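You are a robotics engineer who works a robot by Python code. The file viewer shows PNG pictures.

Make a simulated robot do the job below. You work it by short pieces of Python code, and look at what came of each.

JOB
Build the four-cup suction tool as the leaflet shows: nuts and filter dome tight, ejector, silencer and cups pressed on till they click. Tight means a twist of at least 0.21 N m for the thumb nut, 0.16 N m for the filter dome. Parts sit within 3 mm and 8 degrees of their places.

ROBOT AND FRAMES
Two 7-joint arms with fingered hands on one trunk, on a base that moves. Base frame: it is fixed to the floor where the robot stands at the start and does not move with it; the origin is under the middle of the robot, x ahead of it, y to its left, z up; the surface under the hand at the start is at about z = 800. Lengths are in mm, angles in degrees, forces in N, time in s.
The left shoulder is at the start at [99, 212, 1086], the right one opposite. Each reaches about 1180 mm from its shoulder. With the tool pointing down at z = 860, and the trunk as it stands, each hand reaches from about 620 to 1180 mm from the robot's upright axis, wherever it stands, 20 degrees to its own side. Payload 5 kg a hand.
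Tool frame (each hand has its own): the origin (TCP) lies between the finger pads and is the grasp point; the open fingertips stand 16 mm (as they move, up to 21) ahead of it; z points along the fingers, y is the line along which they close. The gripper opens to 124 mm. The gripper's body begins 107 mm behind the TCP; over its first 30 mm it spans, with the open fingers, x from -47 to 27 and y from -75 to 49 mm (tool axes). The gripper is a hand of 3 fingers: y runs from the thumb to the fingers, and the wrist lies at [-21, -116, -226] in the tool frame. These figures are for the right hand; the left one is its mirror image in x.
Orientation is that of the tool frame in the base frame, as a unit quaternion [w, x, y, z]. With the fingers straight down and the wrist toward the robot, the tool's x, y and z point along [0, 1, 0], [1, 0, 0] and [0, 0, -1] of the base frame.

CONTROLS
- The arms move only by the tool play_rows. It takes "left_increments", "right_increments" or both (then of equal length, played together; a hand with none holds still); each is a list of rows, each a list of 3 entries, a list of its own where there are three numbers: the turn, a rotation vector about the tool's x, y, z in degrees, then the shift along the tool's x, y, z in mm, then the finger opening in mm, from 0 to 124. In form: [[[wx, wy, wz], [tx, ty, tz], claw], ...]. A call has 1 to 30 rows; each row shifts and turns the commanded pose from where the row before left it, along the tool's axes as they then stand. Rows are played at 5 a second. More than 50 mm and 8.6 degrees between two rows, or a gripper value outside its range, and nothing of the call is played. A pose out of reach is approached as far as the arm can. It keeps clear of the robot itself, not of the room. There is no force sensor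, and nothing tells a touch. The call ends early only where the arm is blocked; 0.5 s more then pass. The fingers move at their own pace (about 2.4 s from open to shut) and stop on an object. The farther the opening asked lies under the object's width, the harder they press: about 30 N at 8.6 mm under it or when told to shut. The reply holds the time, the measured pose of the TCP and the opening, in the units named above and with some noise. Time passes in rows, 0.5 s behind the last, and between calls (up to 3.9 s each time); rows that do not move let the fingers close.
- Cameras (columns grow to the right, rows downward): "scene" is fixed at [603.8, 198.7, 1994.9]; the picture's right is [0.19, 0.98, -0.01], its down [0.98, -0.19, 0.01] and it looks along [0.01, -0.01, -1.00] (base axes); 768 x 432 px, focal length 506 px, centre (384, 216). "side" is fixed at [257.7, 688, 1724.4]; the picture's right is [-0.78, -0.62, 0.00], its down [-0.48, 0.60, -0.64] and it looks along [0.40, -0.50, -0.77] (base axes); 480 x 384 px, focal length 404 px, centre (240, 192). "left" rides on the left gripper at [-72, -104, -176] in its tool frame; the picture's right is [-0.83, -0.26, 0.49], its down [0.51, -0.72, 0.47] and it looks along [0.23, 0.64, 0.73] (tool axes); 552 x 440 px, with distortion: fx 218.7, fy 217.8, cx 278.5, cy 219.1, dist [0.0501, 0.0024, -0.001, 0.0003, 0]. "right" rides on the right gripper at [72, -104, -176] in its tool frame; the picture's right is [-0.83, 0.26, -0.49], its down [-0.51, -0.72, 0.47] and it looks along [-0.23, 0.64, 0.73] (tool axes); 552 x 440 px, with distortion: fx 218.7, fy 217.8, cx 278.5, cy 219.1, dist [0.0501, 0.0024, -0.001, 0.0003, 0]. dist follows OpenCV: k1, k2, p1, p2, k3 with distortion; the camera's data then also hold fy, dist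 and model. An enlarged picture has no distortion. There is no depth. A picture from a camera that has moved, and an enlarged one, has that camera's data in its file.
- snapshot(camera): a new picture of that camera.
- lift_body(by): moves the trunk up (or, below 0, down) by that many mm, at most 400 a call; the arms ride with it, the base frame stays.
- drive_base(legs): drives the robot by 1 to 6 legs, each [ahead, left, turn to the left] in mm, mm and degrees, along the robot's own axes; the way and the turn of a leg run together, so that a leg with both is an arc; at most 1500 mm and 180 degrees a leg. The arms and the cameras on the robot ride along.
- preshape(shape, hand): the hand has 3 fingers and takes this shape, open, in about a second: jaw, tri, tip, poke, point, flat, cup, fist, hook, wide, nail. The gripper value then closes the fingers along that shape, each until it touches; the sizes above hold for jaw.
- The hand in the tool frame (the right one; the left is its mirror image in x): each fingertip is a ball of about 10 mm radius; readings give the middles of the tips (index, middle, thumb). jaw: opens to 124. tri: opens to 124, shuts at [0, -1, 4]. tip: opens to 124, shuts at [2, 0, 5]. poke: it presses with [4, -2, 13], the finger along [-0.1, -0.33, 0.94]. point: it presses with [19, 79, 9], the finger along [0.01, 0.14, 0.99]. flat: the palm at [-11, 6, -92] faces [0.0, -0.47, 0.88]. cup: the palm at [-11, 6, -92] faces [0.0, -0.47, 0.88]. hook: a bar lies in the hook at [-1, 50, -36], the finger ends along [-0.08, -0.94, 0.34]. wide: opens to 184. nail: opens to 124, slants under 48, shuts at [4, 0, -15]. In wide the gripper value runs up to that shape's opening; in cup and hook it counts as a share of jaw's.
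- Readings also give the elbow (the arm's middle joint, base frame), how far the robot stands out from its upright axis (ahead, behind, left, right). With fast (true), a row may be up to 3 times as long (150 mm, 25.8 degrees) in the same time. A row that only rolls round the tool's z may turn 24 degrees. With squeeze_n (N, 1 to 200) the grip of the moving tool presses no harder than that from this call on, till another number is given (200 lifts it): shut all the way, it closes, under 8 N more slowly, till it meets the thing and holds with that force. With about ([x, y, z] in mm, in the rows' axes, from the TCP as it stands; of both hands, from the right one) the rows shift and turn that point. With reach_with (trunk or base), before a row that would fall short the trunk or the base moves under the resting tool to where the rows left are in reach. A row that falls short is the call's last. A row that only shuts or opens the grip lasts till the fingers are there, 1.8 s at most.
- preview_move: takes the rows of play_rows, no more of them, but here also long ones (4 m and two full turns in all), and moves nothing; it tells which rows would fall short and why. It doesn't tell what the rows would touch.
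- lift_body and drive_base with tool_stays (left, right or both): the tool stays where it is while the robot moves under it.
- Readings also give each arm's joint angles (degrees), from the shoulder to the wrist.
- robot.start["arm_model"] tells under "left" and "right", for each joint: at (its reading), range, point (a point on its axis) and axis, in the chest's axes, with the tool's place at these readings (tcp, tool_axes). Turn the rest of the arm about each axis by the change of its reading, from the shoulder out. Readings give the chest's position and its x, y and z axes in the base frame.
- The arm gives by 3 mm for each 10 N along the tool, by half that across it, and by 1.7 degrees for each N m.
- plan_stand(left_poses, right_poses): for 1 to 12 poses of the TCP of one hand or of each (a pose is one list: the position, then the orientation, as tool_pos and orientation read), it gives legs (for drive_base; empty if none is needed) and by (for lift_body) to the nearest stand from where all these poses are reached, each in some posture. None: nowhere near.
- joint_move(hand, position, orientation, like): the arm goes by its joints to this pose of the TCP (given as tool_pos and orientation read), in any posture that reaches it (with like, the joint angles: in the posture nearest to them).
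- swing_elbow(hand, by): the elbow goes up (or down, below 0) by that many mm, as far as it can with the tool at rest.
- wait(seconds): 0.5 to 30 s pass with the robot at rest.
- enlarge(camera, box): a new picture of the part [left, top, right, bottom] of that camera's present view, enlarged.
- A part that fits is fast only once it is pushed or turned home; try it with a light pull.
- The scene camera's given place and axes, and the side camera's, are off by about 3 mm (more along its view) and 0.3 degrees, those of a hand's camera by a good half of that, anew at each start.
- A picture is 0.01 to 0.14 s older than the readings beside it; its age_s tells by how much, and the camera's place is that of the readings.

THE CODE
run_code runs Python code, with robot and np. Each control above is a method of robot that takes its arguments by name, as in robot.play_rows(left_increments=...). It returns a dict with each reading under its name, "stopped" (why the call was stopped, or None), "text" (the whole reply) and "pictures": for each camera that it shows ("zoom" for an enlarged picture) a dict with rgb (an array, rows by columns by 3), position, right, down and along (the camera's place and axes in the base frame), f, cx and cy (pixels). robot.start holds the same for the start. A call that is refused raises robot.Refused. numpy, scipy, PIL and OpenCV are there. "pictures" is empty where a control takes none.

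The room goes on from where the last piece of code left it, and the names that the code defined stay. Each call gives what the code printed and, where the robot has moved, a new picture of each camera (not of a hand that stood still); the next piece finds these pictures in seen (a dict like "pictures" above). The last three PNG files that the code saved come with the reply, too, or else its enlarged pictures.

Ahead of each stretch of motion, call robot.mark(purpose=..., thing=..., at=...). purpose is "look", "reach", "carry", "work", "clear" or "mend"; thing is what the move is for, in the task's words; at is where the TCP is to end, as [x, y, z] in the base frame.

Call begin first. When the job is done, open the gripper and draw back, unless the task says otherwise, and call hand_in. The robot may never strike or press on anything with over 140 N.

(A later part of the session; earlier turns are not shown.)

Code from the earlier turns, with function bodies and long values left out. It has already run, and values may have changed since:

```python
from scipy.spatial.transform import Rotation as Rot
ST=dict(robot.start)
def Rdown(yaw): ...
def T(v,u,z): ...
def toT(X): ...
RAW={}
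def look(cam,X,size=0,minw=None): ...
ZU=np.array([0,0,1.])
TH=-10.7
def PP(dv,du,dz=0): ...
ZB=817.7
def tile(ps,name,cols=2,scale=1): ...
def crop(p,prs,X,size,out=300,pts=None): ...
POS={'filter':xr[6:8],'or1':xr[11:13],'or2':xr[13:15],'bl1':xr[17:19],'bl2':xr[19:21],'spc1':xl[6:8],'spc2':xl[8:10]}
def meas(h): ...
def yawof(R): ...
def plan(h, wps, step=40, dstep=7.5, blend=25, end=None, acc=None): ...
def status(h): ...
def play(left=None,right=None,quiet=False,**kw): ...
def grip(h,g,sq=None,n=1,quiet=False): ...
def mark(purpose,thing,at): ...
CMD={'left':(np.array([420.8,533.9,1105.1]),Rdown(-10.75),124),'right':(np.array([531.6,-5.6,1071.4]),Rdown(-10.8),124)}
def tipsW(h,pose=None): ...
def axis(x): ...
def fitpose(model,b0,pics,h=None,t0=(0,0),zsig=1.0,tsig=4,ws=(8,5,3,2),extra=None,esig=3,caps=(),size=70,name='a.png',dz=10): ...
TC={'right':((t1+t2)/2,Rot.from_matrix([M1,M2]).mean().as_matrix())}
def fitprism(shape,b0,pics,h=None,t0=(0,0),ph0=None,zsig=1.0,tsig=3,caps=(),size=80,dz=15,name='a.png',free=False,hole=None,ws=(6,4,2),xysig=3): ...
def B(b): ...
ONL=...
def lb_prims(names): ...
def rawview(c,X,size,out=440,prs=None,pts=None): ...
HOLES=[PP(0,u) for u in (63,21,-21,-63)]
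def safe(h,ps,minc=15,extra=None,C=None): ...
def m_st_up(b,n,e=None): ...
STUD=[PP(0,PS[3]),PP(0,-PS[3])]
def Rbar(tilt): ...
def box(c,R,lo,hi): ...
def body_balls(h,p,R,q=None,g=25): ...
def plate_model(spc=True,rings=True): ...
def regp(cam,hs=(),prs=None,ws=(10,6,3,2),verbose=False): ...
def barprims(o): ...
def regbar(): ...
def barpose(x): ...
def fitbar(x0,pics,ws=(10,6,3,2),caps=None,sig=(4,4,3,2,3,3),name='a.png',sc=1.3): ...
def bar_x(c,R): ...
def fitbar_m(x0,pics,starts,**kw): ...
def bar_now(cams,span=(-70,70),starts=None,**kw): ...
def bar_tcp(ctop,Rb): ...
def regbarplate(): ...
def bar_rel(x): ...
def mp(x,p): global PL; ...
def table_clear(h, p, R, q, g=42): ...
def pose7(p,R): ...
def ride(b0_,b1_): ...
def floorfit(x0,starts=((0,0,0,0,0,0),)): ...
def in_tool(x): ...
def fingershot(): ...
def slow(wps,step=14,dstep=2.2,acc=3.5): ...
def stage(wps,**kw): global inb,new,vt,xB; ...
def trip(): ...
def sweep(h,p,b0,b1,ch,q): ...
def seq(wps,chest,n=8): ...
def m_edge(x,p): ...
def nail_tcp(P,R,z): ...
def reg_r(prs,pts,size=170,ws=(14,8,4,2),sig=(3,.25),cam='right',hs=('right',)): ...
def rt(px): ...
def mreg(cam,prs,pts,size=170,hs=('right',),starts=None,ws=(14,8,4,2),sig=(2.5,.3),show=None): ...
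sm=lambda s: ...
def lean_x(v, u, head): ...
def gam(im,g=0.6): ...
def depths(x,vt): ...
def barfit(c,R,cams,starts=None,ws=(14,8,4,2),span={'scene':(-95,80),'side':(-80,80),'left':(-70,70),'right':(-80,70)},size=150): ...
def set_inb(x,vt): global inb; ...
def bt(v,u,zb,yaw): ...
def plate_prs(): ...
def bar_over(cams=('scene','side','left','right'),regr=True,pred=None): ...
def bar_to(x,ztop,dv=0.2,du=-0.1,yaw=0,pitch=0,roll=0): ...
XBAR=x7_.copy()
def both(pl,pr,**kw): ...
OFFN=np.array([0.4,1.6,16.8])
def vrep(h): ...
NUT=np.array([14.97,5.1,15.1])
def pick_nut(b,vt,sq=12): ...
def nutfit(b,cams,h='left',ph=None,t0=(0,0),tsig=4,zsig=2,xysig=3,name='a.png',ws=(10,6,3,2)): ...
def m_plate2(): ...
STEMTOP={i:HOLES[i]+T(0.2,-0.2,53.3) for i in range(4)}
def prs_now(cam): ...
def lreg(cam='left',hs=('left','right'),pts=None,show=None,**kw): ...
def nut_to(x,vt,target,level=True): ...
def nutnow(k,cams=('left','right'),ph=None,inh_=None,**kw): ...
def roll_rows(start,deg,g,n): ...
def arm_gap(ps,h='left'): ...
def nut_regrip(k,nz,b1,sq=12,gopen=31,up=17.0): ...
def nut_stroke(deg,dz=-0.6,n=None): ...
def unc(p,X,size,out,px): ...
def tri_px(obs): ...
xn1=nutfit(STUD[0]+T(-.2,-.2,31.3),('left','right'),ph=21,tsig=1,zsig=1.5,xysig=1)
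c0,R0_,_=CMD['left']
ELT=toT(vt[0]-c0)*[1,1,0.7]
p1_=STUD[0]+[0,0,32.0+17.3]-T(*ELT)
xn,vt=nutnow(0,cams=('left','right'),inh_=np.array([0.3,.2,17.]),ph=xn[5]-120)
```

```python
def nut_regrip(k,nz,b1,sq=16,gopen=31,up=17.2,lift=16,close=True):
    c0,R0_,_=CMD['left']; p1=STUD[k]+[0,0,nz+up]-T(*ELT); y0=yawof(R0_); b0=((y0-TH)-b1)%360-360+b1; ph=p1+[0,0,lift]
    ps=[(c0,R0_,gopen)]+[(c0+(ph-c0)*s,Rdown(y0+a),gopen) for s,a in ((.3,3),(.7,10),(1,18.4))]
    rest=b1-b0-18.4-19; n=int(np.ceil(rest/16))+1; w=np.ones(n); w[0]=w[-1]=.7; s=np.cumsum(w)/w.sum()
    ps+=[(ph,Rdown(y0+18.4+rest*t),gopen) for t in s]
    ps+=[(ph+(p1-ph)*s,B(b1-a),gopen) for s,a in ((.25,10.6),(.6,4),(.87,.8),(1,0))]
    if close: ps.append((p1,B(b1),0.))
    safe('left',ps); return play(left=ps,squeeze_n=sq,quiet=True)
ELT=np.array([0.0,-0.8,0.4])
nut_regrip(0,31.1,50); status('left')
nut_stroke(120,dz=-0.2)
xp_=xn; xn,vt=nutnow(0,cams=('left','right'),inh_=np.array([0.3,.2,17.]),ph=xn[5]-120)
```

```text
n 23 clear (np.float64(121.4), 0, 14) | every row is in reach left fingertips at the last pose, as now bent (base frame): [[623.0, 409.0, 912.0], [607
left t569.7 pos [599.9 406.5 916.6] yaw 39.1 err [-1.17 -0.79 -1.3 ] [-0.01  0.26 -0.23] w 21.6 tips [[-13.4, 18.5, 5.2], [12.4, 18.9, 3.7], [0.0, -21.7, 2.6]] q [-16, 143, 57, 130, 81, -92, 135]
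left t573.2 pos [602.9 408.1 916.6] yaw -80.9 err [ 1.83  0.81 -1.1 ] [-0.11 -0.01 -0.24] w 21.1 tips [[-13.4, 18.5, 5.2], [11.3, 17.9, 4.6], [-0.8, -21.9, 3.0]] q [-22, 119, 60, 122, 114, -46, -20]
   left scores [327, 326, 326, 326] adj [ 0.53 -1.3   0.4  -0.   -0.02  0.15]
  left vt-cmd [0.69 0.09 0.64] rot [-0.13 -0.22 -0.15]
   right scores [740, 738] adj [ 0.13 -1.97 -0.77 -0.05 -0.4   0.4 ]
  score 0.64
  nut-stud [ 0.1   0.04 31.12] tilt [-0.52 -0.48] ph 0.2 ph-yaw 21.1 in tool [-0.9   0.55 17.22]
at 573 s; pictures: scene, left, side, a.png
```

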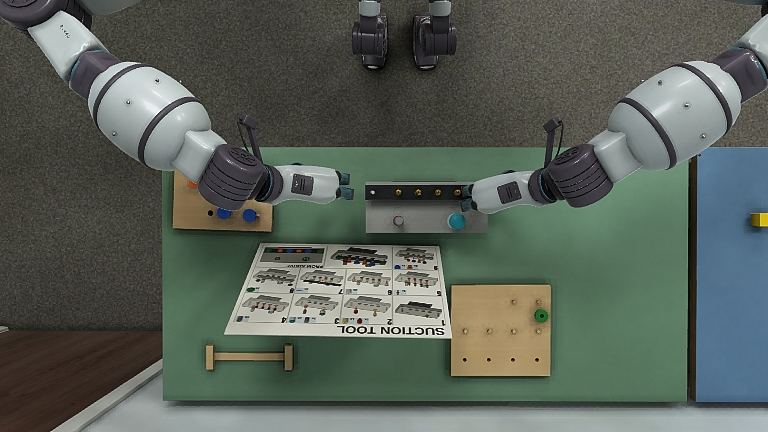

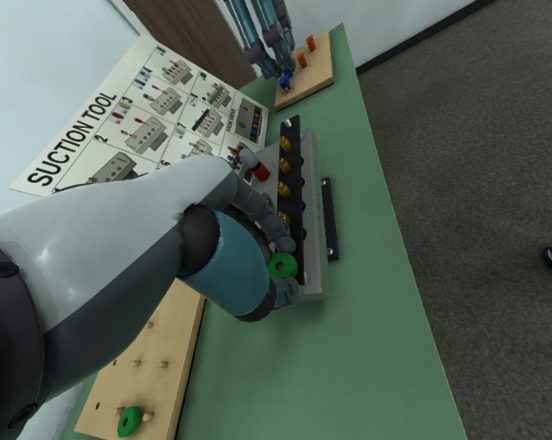

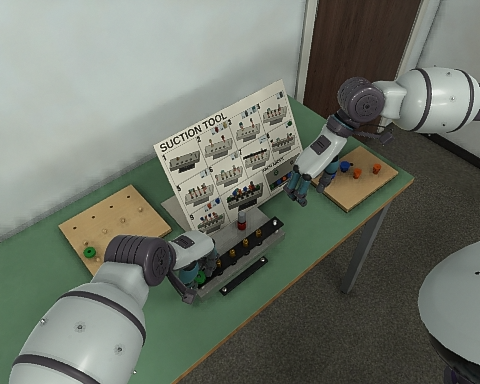

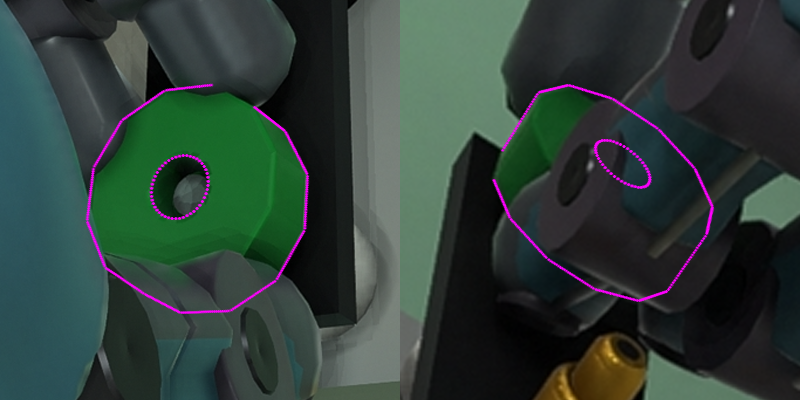

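```python
def tighten(k,deg,cams=('left','right')):
    global xn,vt
    c0,R0_,g0=CMD['left']; play(left=roll_rows((c0,R0_,g0),-deg,g0,max(5,int(np.ceil(deg/7))+2)))
    pv=xn; y0=yawof(vt[1])
    xn,vt=nutnow(k,cams=cams,inh_=vt[1].T@(pv[:3]-vt[0]),ph=None if False else pv[5]-deg)
    alt=nutfit(xn[:3],cams,ph=xn[5]+15,tsig=1,zsig=1,xysig=1,name='b.png'); print('  alt phase',alt[5]%30)
tighten(0,60)
```

```text
left t575.8 pos [604.  407.2 917.5] yaw -140.6 err [ 2.93 -0.09 -0.2 ] [-0.05  0.15  0.13] w 19.7 tips [[-12.0, 20.6, 5.1], [13.3, 16.7, 3.8], [-2.3, -21.9, 3.7]] q [-35, 130, 72, 105, 138, -78, -84]
   left scores [32, 31, 31, 31] adj [-0.61 -1.07  0.81  0.12 -0.04  0.05]
  left vt-cmd [ 1.28 -0.84  0.64] rot [-0.39  0.07  0.26]
   right scores [639, 638] adj [ 1.24 -1.37 -0.6  -0.   -0.49  0.26]
  score 0.63
  nut-stud [ 0.23  0.14 30.61] tilt [-0.16  0.42] ph 11.3 ph-yaw 1.8 in tool [-1.01  0.44 17.73]
  score 0.46
  alt phase 4.869685432940457
at 576 s; pictures: scene, left, side, a.png, b.png
```

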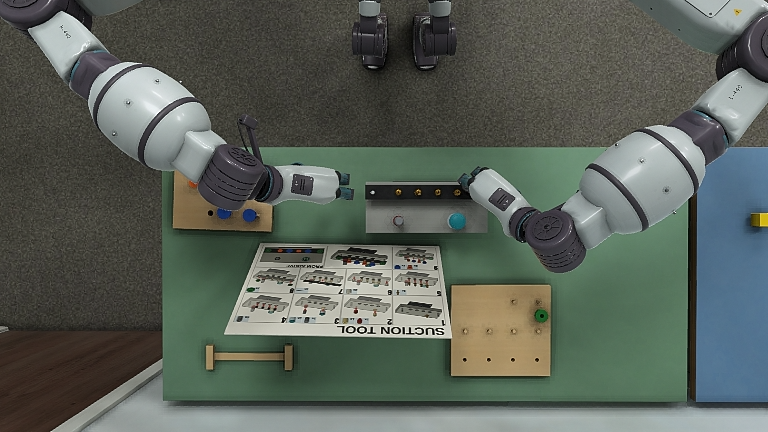

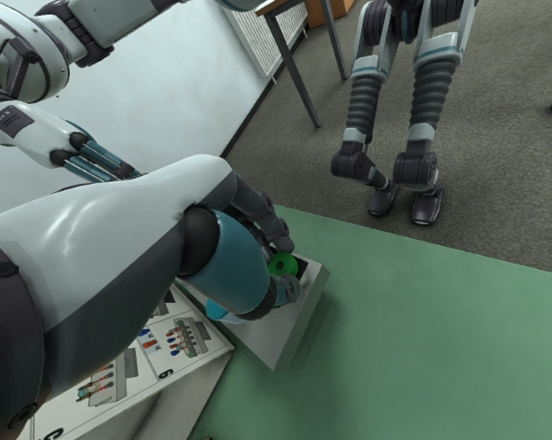

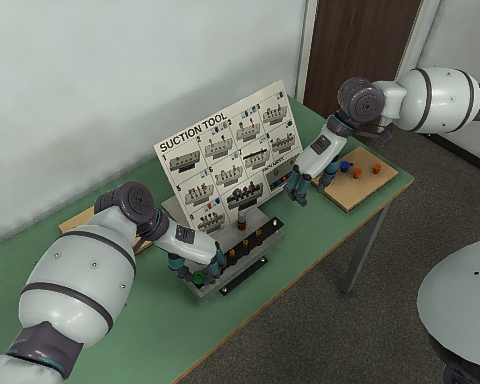

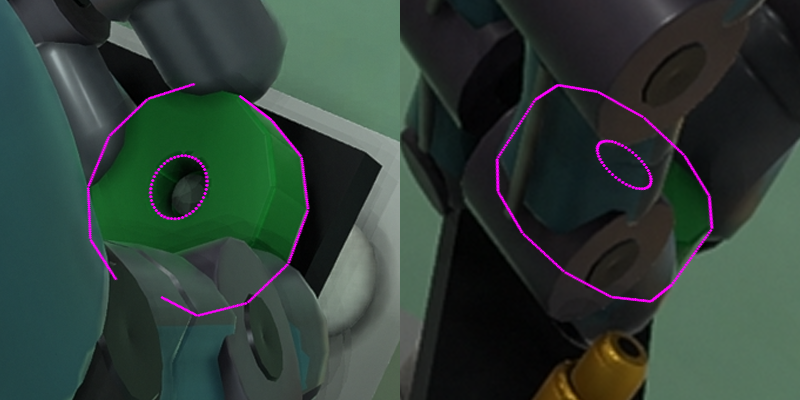

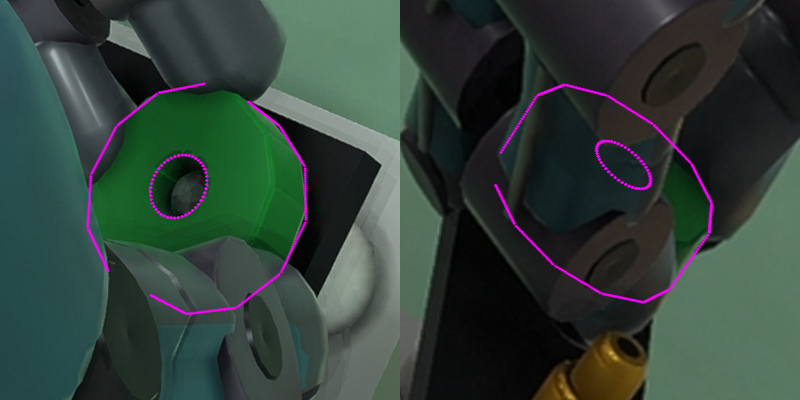

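```python
def windup(n=6):
    # mean yaw lag of the hand behind its command, from fresh pictures
    out=[]
    for i in range(n):
        RAW.pop('left',None); p=robot.snapshot(camera='left')['pictures']['left']; Rc=np.array([p['right'],p['down'],p['along']]); R=Rc.T@TC['left'][1]
        out.append(np.degrees(Rot.from_matrix(R@CMD['left'][1].T).as_rotvec()))
    return np.mean(out,0),np.std(out,0)
def phase_side(k,ph):
    b=STUD[k]+T(0,0,30.7); pics=[look(c,b+[0,0,10],50) for c in ('side',)]
    return fitprism(NUT,b,pics,'left',ph0=ph,hole=4.44,zsig=1,tsig=.1,xysig=1,size=56,dz=9,name='c.png',ws=(8,5,3,2))
print('side phase before',phase_side(0,11.3)[5]%30, windup(3))
c0,R0_,g0=CMD['left']; play(left=[(c0,R0_,g0)]+roll_rows((c0,R0_,g0),-24,g0,7),squeeze_n=20)
b=STUD[0]+T(0,0,30.7); lreg('left',pts=[PP(25,70,10),PP(0,118,10),PP(60,110,0)],starts=[np.zeros(3),np.array([0,-1.5,1.])]); vt=vrep('left'); lreg('right',starts=[np.zeros(3)])
xn=nutfit(b,('left','side','right'),ph=None,tsig=1,zsig=1,xysig=1); print(toT(xn[:3]-STUD[0]),'phase',xn[5]%30,windup(3))
```

```text
score 0.79
side phase before 12.50583114433547 (array([-0.25, -0.08,  0.31]), array([0., 0., 0.]))
left t577.6 pos [604.4 405.7 917. ] yaw -164.7 err [ 3.33 -1.59 -0.7 ] [-0.27  0.21 -0.03] w 19.6 tips [[-11.4, 18.5, 5.1], [12.6, 16.8, 3.7], [-2.0, -21.0, 2.7]] q [-36, 135, 74, 101, 138, -91, -102]
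   left scores [367, 366] adj [ 0.25 -1.5   0.38  0.08  0.09  0.18]
  left vt-cmd [ 1.34 -0.77  1.47] rot [-0.54  0.29 -0.06]
   right scores [663] adj [ 0.98 -1.71 -0.36 -0.04 -0.45  0.27]
  score 0.47
[ 0.04  0.28 30.24] phase 24.30842532970555 (array([-0.5 ,  0.22,  0.12]), array([0., 0., 0.]))
at 578 s; pictures: scene, left, side, c.png, a.png
```

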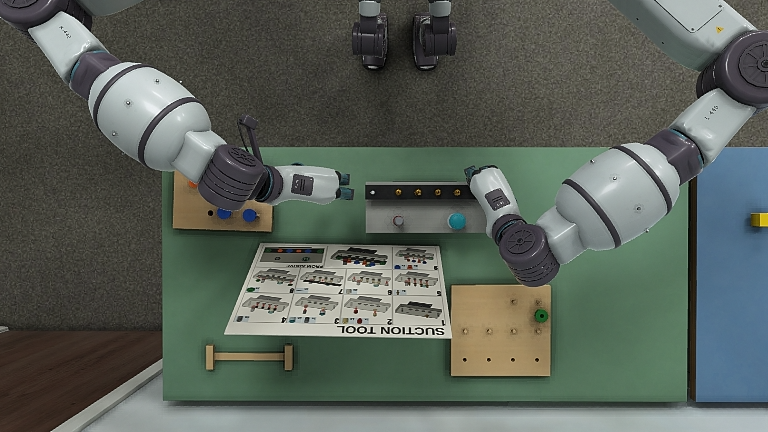

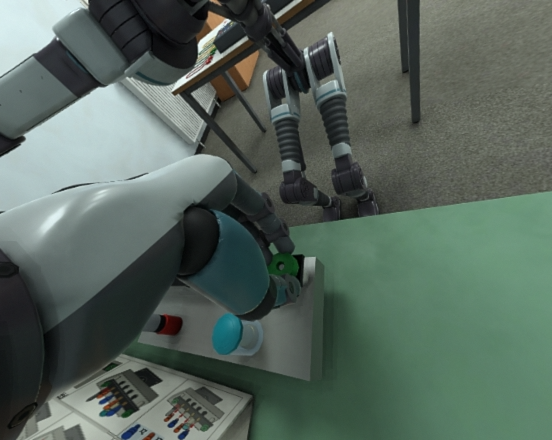

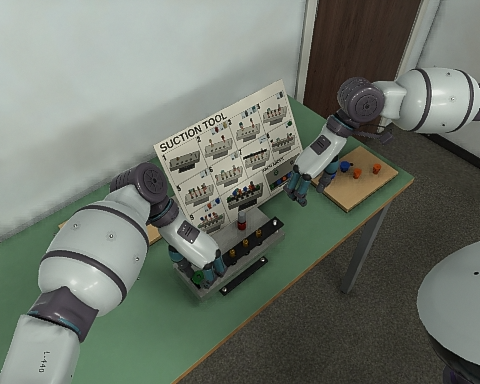

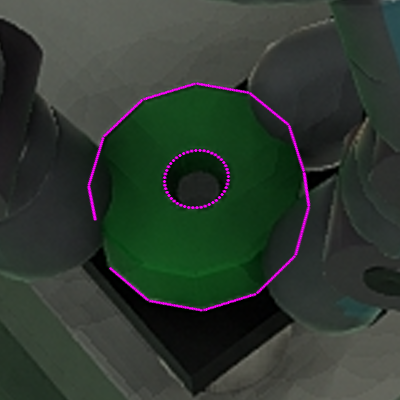

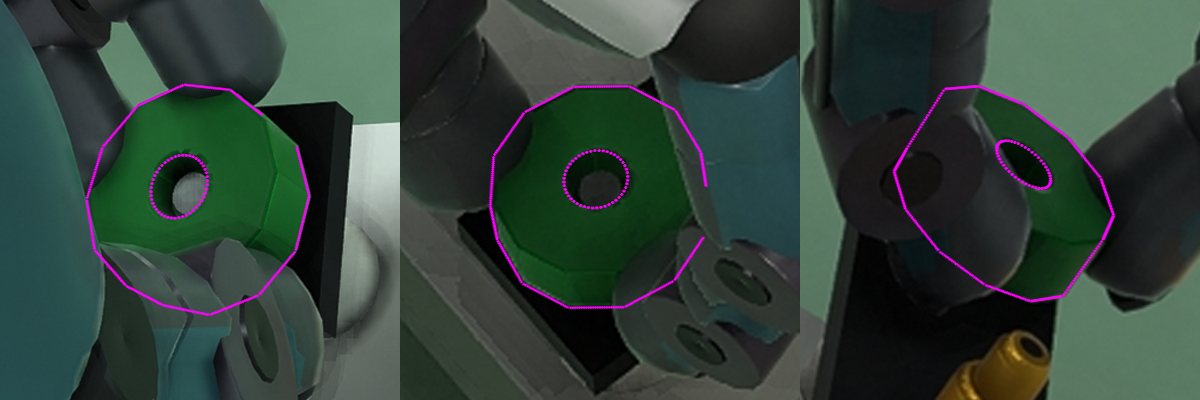

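```python
def step_tight(k,deg,sq,cams=('left','side','right'),pts=None):
    global xn,vt
    c0,R0_,g0=CMD['left']; pv=xn[5]; play(left=roll_rows((c0,R0_,g0),-deg,g0,max(5,int(np.ceil(deg/5))+2)),squeeze_n=sq)
    s=1 if k==0 else -1; b=STUD[k]+T(0,0,30.6); lreg('left',pts=pts or [PP(25,70*s,10),PP(0,118*s,10),PP(60,110*s,0)],starts=[np.zeros(3),np.array([0,-1.5,1.])]); vt=vrep('left')
    if 'right' in cams: lreg('right',starts=[np.zeros(3)])
    xn=nutfit(b,cams,ph=None,tsig=1,zsig=1,xysig=1); print(toT(xn[:3]-STUD[k]),'phase %.1f turned (mod 30) %.1f of %d'%(xn[5]%30,(pv-xn[5]+5)%30-5,deg),windup(1)[0])
step_tight(0,20,20,cams=('left','right'))
```

```text
left t579.1 pos [604.6 405.2 916.8] yaw 175.8 err [ 3.53 -2.09 -0.9 ] [-0.22  0.58  0.49] w 19.6 tips [[-12.8, 18.8, 5.0], [12.6, 16.8, 3.7], [-1.5, -19.4, 3.1]] q [-37, 139, 75, 99, 135, -101, -115]
   left scores [623, 621] adj [ 0.5  -1.95  1.14  0.16  0.16  0.31]
  left vt-cmd [ 1.69 -1.76  0.77] rot [-0.51  0.78  0.32]
   right scores [612] adj [ 0.87 -1.63 -0.36 -0.04 -0.49  0.35]
  score 0.71
[ 0.19  0.25 30.27] phase 10.3 turned (mod 30) 14.0 of 20 [-0.5   0.71  0.67]
at 579 s; pictures: scene, left, side, a.png
```

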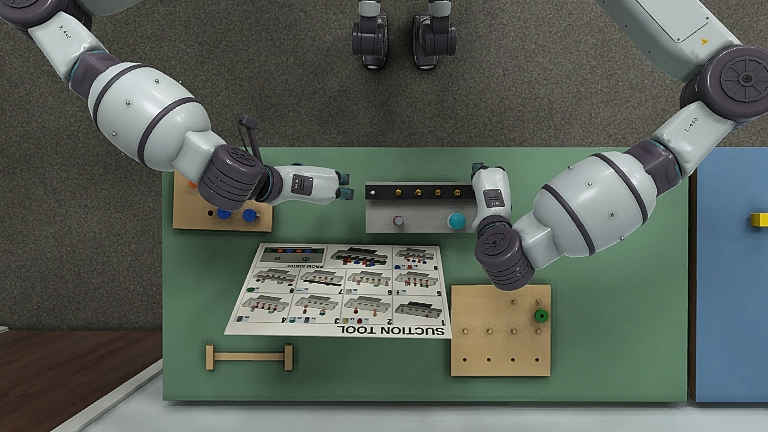

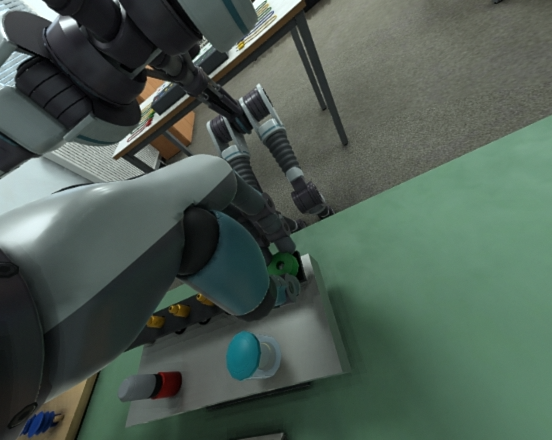

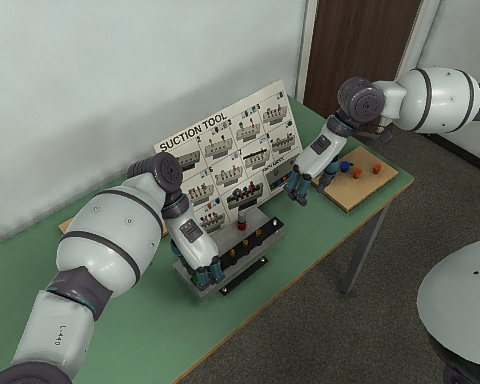

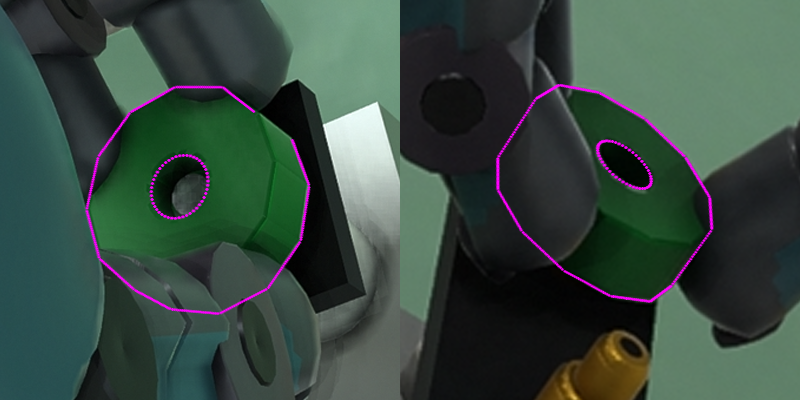

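```python
step_tight(0,18,20,cams=('left','right'))
```

```text
left t580.6 pos [603.1 404.2 917.6] yaw 157.7 err [ 2.03 -3.09 -0.1 ] [-0.35  0.32  0.43] w 20.3 tips [[-12.8, 18.8, 5.0], [12.6, 16.8, 3.7], [-0.6, -21.1, 3.8]] q [-37, 142, 76, 100, 131, -108, -128]
   left scores [771, 771] adj [ 0.56 -1.22 -0.16  0.09  0.17  0.15]
  left vt-cmd [ 0.87 -2.91  0.28] rot [-0.46  0.51  0.44]
   right scores [635] adj [ 0.97 -1.6  -0.42 -0.03 -0.51  0.35]
  score 0.70
[ 0.37 -0.04 30.39] phase 27.2 turned (mod 30) 13.1 of 18 [-0.54  0.49  0.64]
at 581 s; pictures: scene, left, side, a.png
```

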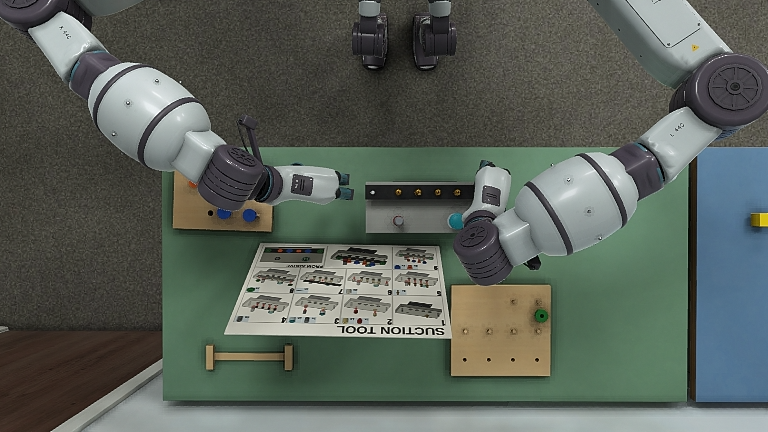

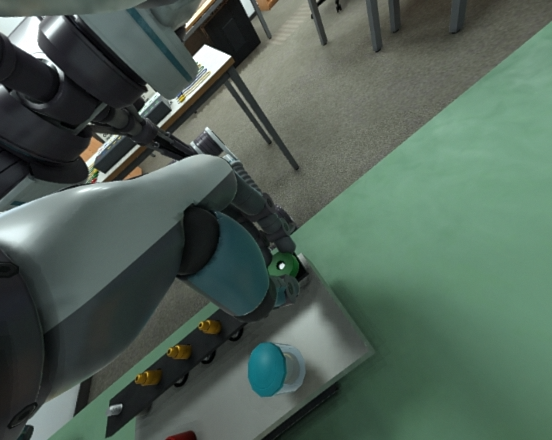

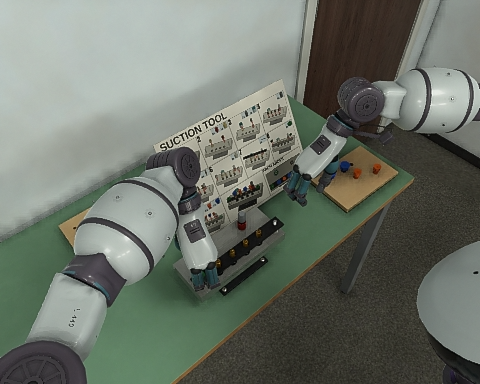

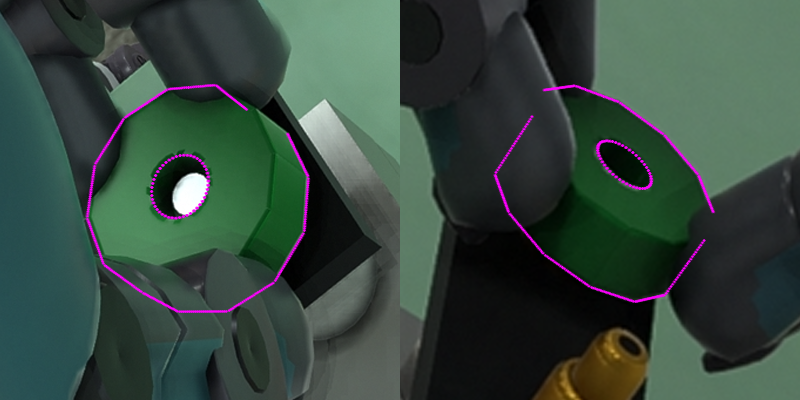

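```python
w0=windup(1)[0]; p0_=vt[0].copy(); j0=np.array(ST['left_joint angles'])
grip('left',31,n=1)
b=STUD[0]+T(0,0,30.5); lreg('left',pts=[PP(25,70,10),PP(0,118,10),PP(60,110,0)],starts=[np.zeros(3),np.array([0,-1.5,1.])]); vt=vrep('left'); lreg('right',starts=[np.zeros(3)])
pv=xn[5]; xn=nutfit(b,('left','right'),ph=None,tsig=1,zsig=1,xysig=1); print(toT(xn[:3]-STUD[0]),'phase',xn[5]%30,'was',pv%30,'wind',w0,'->',windup(1)[0],'moved',toT(vt[0]-p0_),np.array(ST['left_joint angles'])-j0)
```

```text
left t582.0 pos [600.9 408.1 917.2] yaw 157.2 err [-0.17  0.81 -0.5 ] [ 0.1   0.06 -0.14] w 33.5 tips [[-13.2, 25.5, 5.1], [13.8, 22.7, 4.0], [-0.4, -27.2, 3.2]] q [-37, 142, 76, 100, 130, -108, -129]
   left scores [767, 767] adj [-1.46 -0.68  0.35  0.09  0.06  0.15]
  left vt-cmd [-0.94 -0.54  1.18] rot [-0.08  0.29 -0.19]
   right scores [610] adj [ 1.74 -1.43 -0.81 -0.06 -0.42  0.34]
  score 0.74
[ 0.26 -0.1  30.51] phase 28.165992384604987 was 27.218529088910987 wind [-0.54  0.49  0.64] -> [-0.12  0.19 -0.04] moved [-1.81  2.37  0.9 ] [ 0.1  0.   0.   0.3 -0.3 -0.5 -0.2]
at 582 s; pictures: scene, left, side, a.png
```

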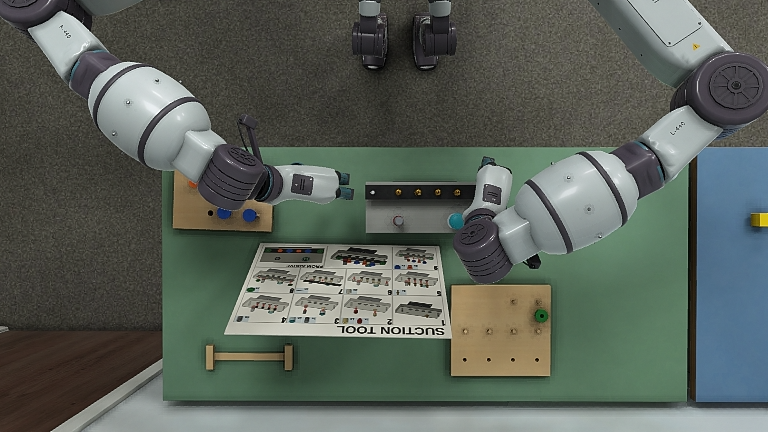

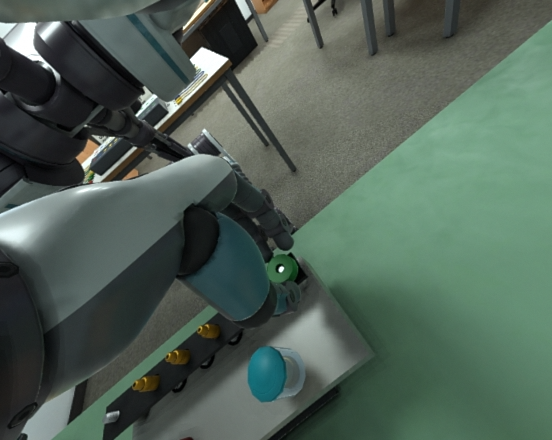

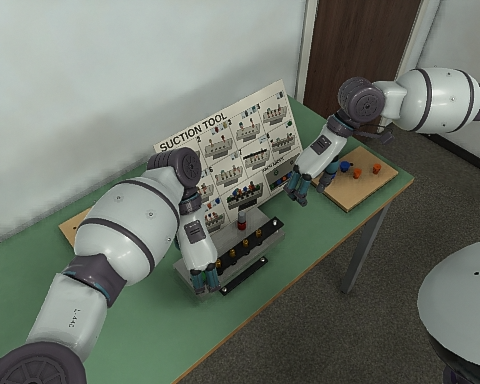

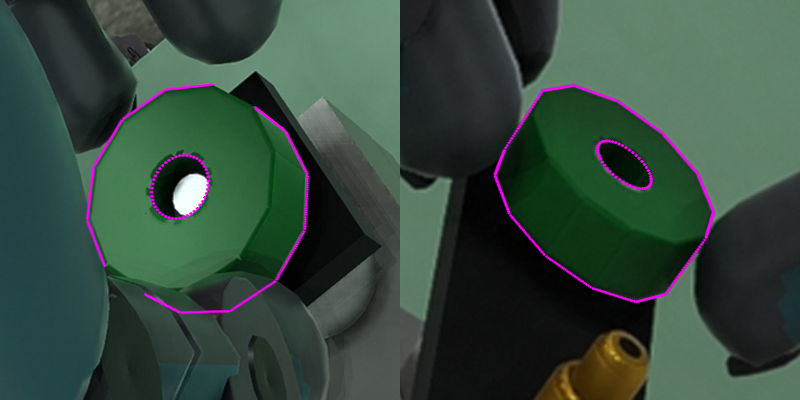

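```python
ELT=np.array([0.0,-0.5,0.6])
nut_regrip(0,30.5,-5,sq=22,up=17.4); status('left')
step_tight(0,28,22,cams=('left','right'))
```

```text
n 20 clear (np.float64(121.6), 0, 14) | every row is in reach left fingertips at the last pose, as now bent (base frame): [[622.0, 388.0, 912.0], [628
left t587.2 pos [601.3 406.7 916.5] yaw -16.3 err [ 0.29 -0.3  -0.8 ] [ 0.14  0.39 -0.56] w 20.5 tips [[-11.7, 18.7, 5.0], [11.9, 19.4, 6.1], [-1.0, -20.7, 2.8]] q [-10, 128, 50, 135, 67, -60, 82]
left t589.4 pos [601.4 406.7 916.4] yaw -43.1 err [ 0.39 -0.3  -0.9 ] [-0.14  0.32  0.62] w 20.1 tips [[-12.1, 18.9, 4.6], [12.8, 16.9, 4.2], [-6.0, -19.9, 2.3]] q [-10, 122, 49, 132, 78, -44, 45]
   left scores [568, 568] adj [-0.88 -3.63  0.49 -0.22  0.45 -0.05]
  left vt-cmd [-0.28 -0.42  0.9 ] rot [-0.02  0.71  0.65]
   right scores [649] adj [ 1.8  -1.04 -0.72  0.02 -0.42  0.29]
  score 0.71
[ 0.15 -0.28 30.7 ] phase 27.4 turned (mod 30) 0.8 of 28 [0.01 0.27 0.69]
at 589 s; pictures: scene, left, side, a.png
```

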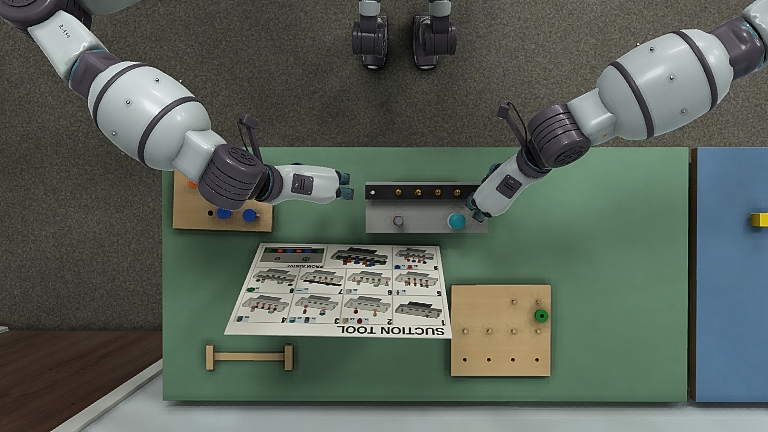

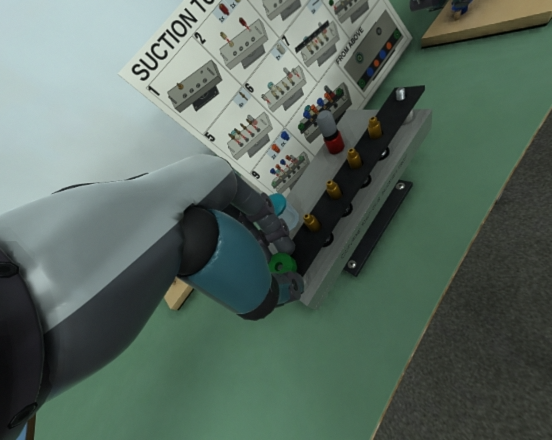

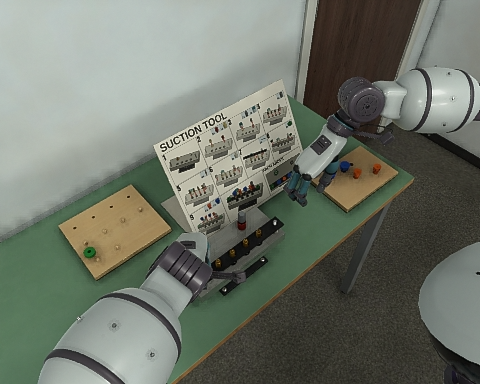

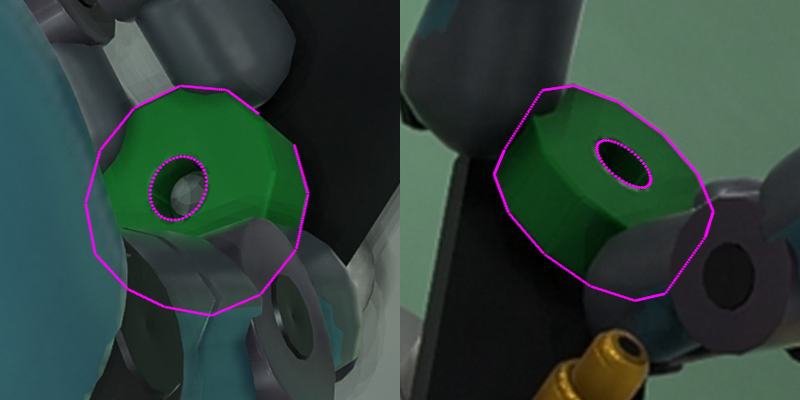

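```python
XN={0:xn.copy()}
mark('clear','thumb nut',CMD['left'][0]+[0,0,45]); grip('left',34,n=1,quiet=True)
Rs=B(-70); goal=np.r_[POS['nut1'],ZB]-Rs@OFFN; c0=CMD['left'][0]
pl=plan('left',[(c0+[0,0,22],None,34,9),(c0+T(4,4,45),None,36),(T(640,590,955),B(-52),42),(np.r_[goal[:2],900]+T(-14,-4,0),Rs,42),(goal+[0,0,24],Rs,42,14)],step=32,blend=25,end=4)
print([np.round(toT(p[0])).astype(int).tolist() for p in pl]); safe('left',pl)
mark('reach','thumb nut',goal); play(left=pl)
ONL=[n for n in ONL if n!='nut2']
g=mreg('left',lb_prims(ONL),[meas('left')[0]-[0,0,40],T(790,560,820),T(800,620,820)],size=150,hs=('left',),ws=(16,10,6,3,2)); vt=vrep('left')
b0=np.r_[POS['nut1'],ZB]; xn=nutfit(b0,('left','side'),zsig=.01,tsig=.01); print(xn-np.r_[b0,0,0,0],'nut in tool',vt[1].T@(xn[:3]-vt[0]))
```

```text
[[515, 512, 926], [515, 512, 935], [516, 513, 945], [530, 522, 962], [556, 539, 960], [583, 555, 958], [609, 571, 957], [636, 587, 954], [662, 601, 946], [689, 613, 936], [715, 626, 926], [741, 639, 915], [767, 651, 905], [780, 657, 894], [787, 659, 882], [791, 661, 869], [794, 662, 858]]
  n 17 clear (np.float64(121.0), 8, 6) | every row is in reach left fingertips at the last pose, as now bent (base frame): [[897.0, 473.0, 852.0], [921
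left t594.5 pos [906.1 501.7 858.1] yaw -81.1 err [ 2.64 -0.89 -0.4 ] [ 0.09  0.35 -0.35] w 40.9 tips [[-11.2, 30.0, 5.4], [11.8, 29.6, 3.6], [0.7, -31.8, 4.0]] q [-42, 135, 69, 65, 136, -61, -63]
   left scores [469, 469, 469, 469, 469, 469, 240] adj [ 0.16 -2.06  0.39  0.04  0.09  0.1 ]
  left vt-cmd [ 0.91 -1.69 -0.21] rot [ 0.02  0.15 -0.28]
  score 0.73
[-0.02  0.02  0.    0.    0.   -3.59] nut in tool [ 0.2  -0.29 40.59]
at 595 s; pictures: scene, left, side, a.png
```

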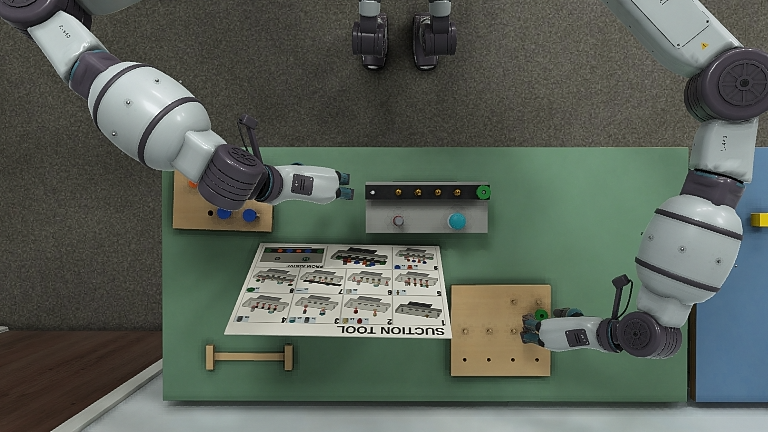

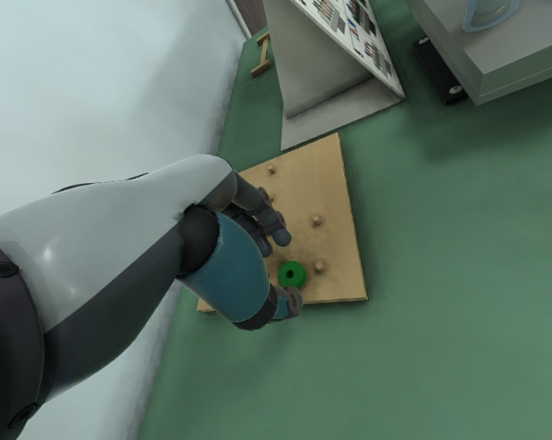

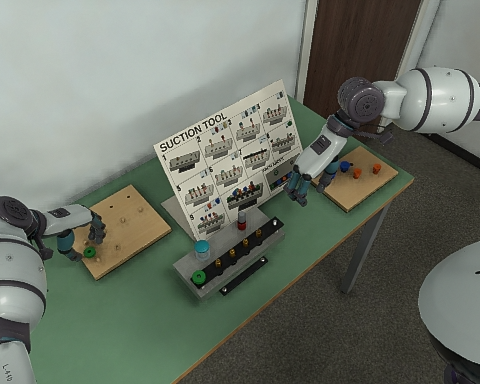

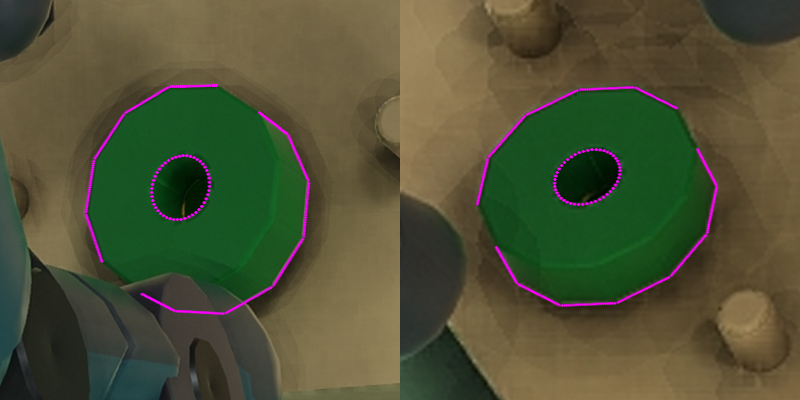

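```python
XBAR=barfit(*barpose(XBAR),['scene','side'],starts=[np.zeros(6)]); bar_rel(XBAR)
lreg('right',starts=[np.zeros(3)])
def m_up(b,n): return [('c',b+n*53.3,n,1.58,'all'),('c',b+n*53.3,n,2.75,'back'),('s',b+n*44.5,b+n*51.5,3.81),('s',b+n*33,b+n*42.5,5.89)]
print(m_st_up(HOLES[0],ZU))
ims=[]
for i in range(4):
    pics=[look(c,HOLES[i]+[0,0,45],40) for c in ('scene','side','right')]
    x=fitpose(lambda b,n:[('c',b+n*53.3,n,1.58,'all'),('c',b+n*53.3,n,2.75,'all')],HOLES[i]+T(.2,-.2,0),pics,tsig=.01,name=None,ws=(6,4,2)); STEMTOP[i]=x[:3]+[0,0,53.3]; print(i,toT(x[:3]-HOLES[i]))
    ims+=[crop(p,[('c',STEMTOP[i],ZU,1.58,'all')],HOLES[i]+[0,0,45],36,260) for p in pics]
tile(ims,'b.png',cols=6)
OFFN=np.array([0.5,0.2,16.8]); pick_nut(xn[:3],vt)
g=mreg('left',lb_prims([n for n in ONL if n!='nut1']),[meas('left')[0]-[0,0,20],T(790,540,820),T(800,620,820)],size=150,hs=('left',),ws=(16,10,6,3,2))
vt=vrep('left'); xn=nutfit(b0,('left','side'),ph=xn[5]); print(xn-np.r_[b0,0,0,0],'nut in tool',vt[1].T@(xn[:3]-vt[0]),vt[1].T@axis(xn))
```

```text
scores [840]
bar-plate [-0.8  -0.71 30.6 ] yaw/pitch/roll [ 0.01 -0.    0.99]
[[-0.93 -0.71 24.6 ]
 [-0.92 -0.71 24.6 ]
 [-0.89 -0.71 24.61]
 [-0.88 -0.71 24.61]]
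   right scores [763] adj [ 0.48 -1.51 -1.51 -0.1  -0.26  0.21]
[('s', array([590.7, 352.4, 890.3]), array([590.7 , 352.4 , 899.56]), np.float64(3.863229860248332)), ('c', array([590.7 , 352.4 , 903.56]), array([0., 0., 1.]), np.float64(8.885112311337162), 'front'), ('c', array([590.7 , 352.4 , 907.16]), array([0., 0., 1.]), np.float64(8.885112311337162), (60, 125)), ('c', array([590.7 , 352.4 , 907.16]), array([0., 0., 1.]), np.float64(8.885112311337162), (235, 300)), ('s', array([590.7 , 352.4 , 915.16]), array([590.7, 352.4, 926.3]), np.float64(5.890306480568838)), ('s', array([590.7, 352.4, 931.3]), array([590.7, 352.4, 935.7]), np.float64(3.811410616674492)), ('c', array([590.7, 352.4, 936.7]), array([0., 0., 1.]), np.float64(1.5812360602982376), 'all')]
  fit: scene n96 med0.43 side n89 med0.32 right n94 med0.21
0 [ 0.04 -0.33  0.17]
  fit: scene n96 med0.36 side n88 med0.27 right n89 med0.18
1 [-0.09 -0.25  0.23]
  fit: scene n96 med0.39 side n92 med0.44 right n86 med0.23
2 [-0.06  0.22  0.27]
  fit: scene n96 med0.43 side n94 med0.40 right n91 med0.30
3 [ 0.02 -0.34  0.25]
move [ -0.51   0.36 -23.79]
left t597.3 pos [903.9 500.1 835.4] yaw -80.9 err [ 0.87 -2.94  0.69] [-0.03  0.34 -0.24] w 20.7 tips [[-12.1, 16.9, 5.8], [12.3, 17.0, 5.1], [0.2, -27.5, 4.7]] q [-44, 135, 69, 65, 136, -60, -64]
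   left scores [392, 392, 392, 392, 392, 390, 165] adj [ 1.24 -1.02  0.83  0.02  0.1   0.  ]
  left vt-cmd [ 0.28 -2.55  0.97] rot [-0.17  0.19 -0.15]
  score 0.45
[ 0.36  1.53 -0.63 -2.72 -1.67 -2.41] nut in tool [ 2.03 -1.88 18.61] [-0.02 -0.05 -1.  ]
at 597 s; pictures: scene, left, side, b.png, a.png
```

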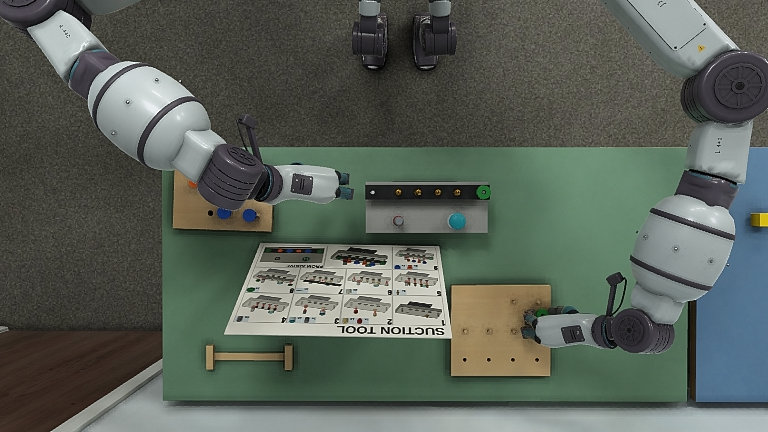

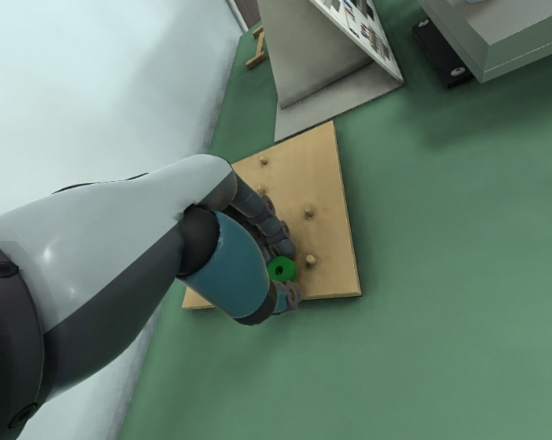

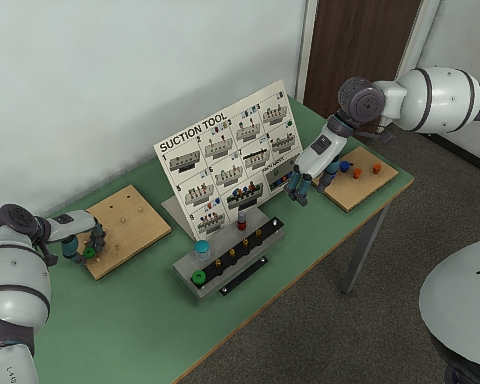

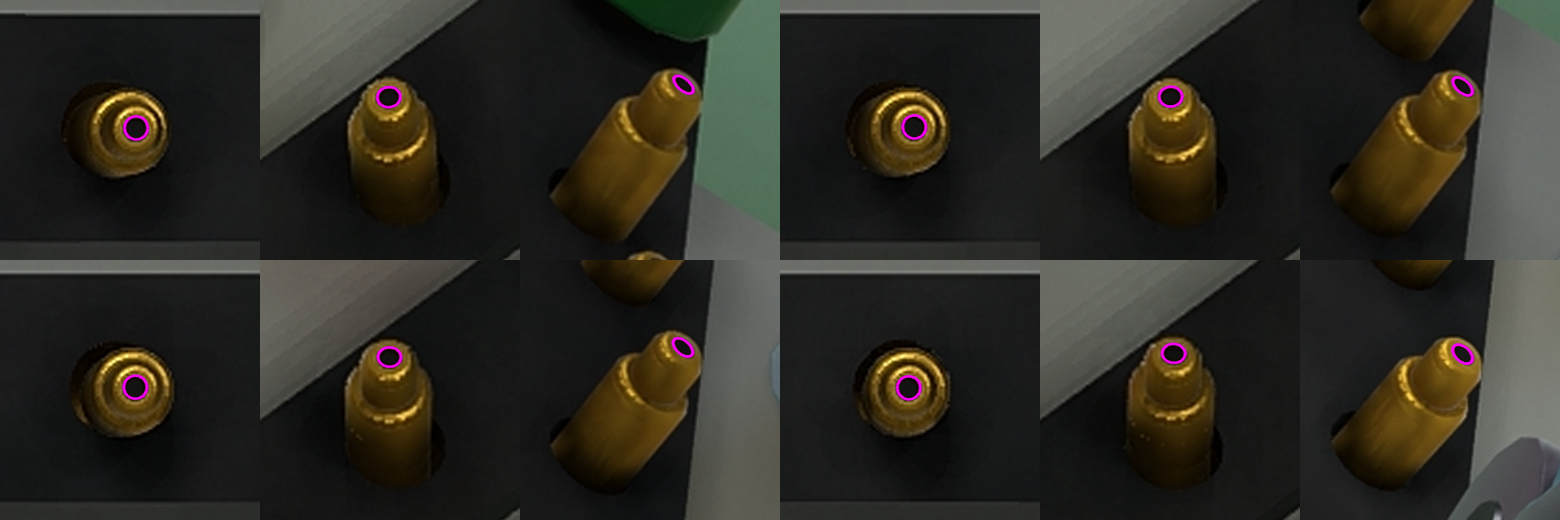

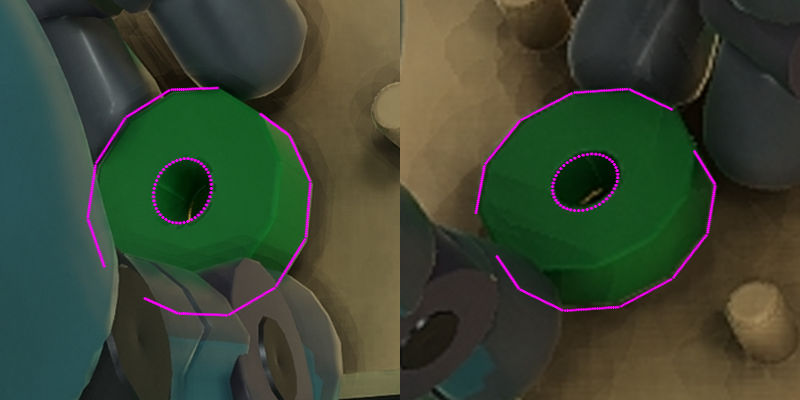

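```python
print(toT(tipsW('left',vt)-b0), [toT(p[1]) for p in lb_prims([])])
X=tipsW('left',vt)[2]
tile([gam(rawview(c,X,70,600,pts=list(tipsW('left',vt))),.7) for c in ('left','side','scene')],'a.png',cols=3)
```

```text
[[ -6.81 -20.84  12.27]
 [ 16.18 -12.65  12.88]
 [-10.31  25.1   13.22]] [array([727.49, 454.7 , 817.7 ]), array([937.89, 454.75, 817.7 ]), array([937.84, 684.92, 817.7 ]), array([727.44, 684.87, 817.7 ])]
at 597 s; pictures: a.png
```

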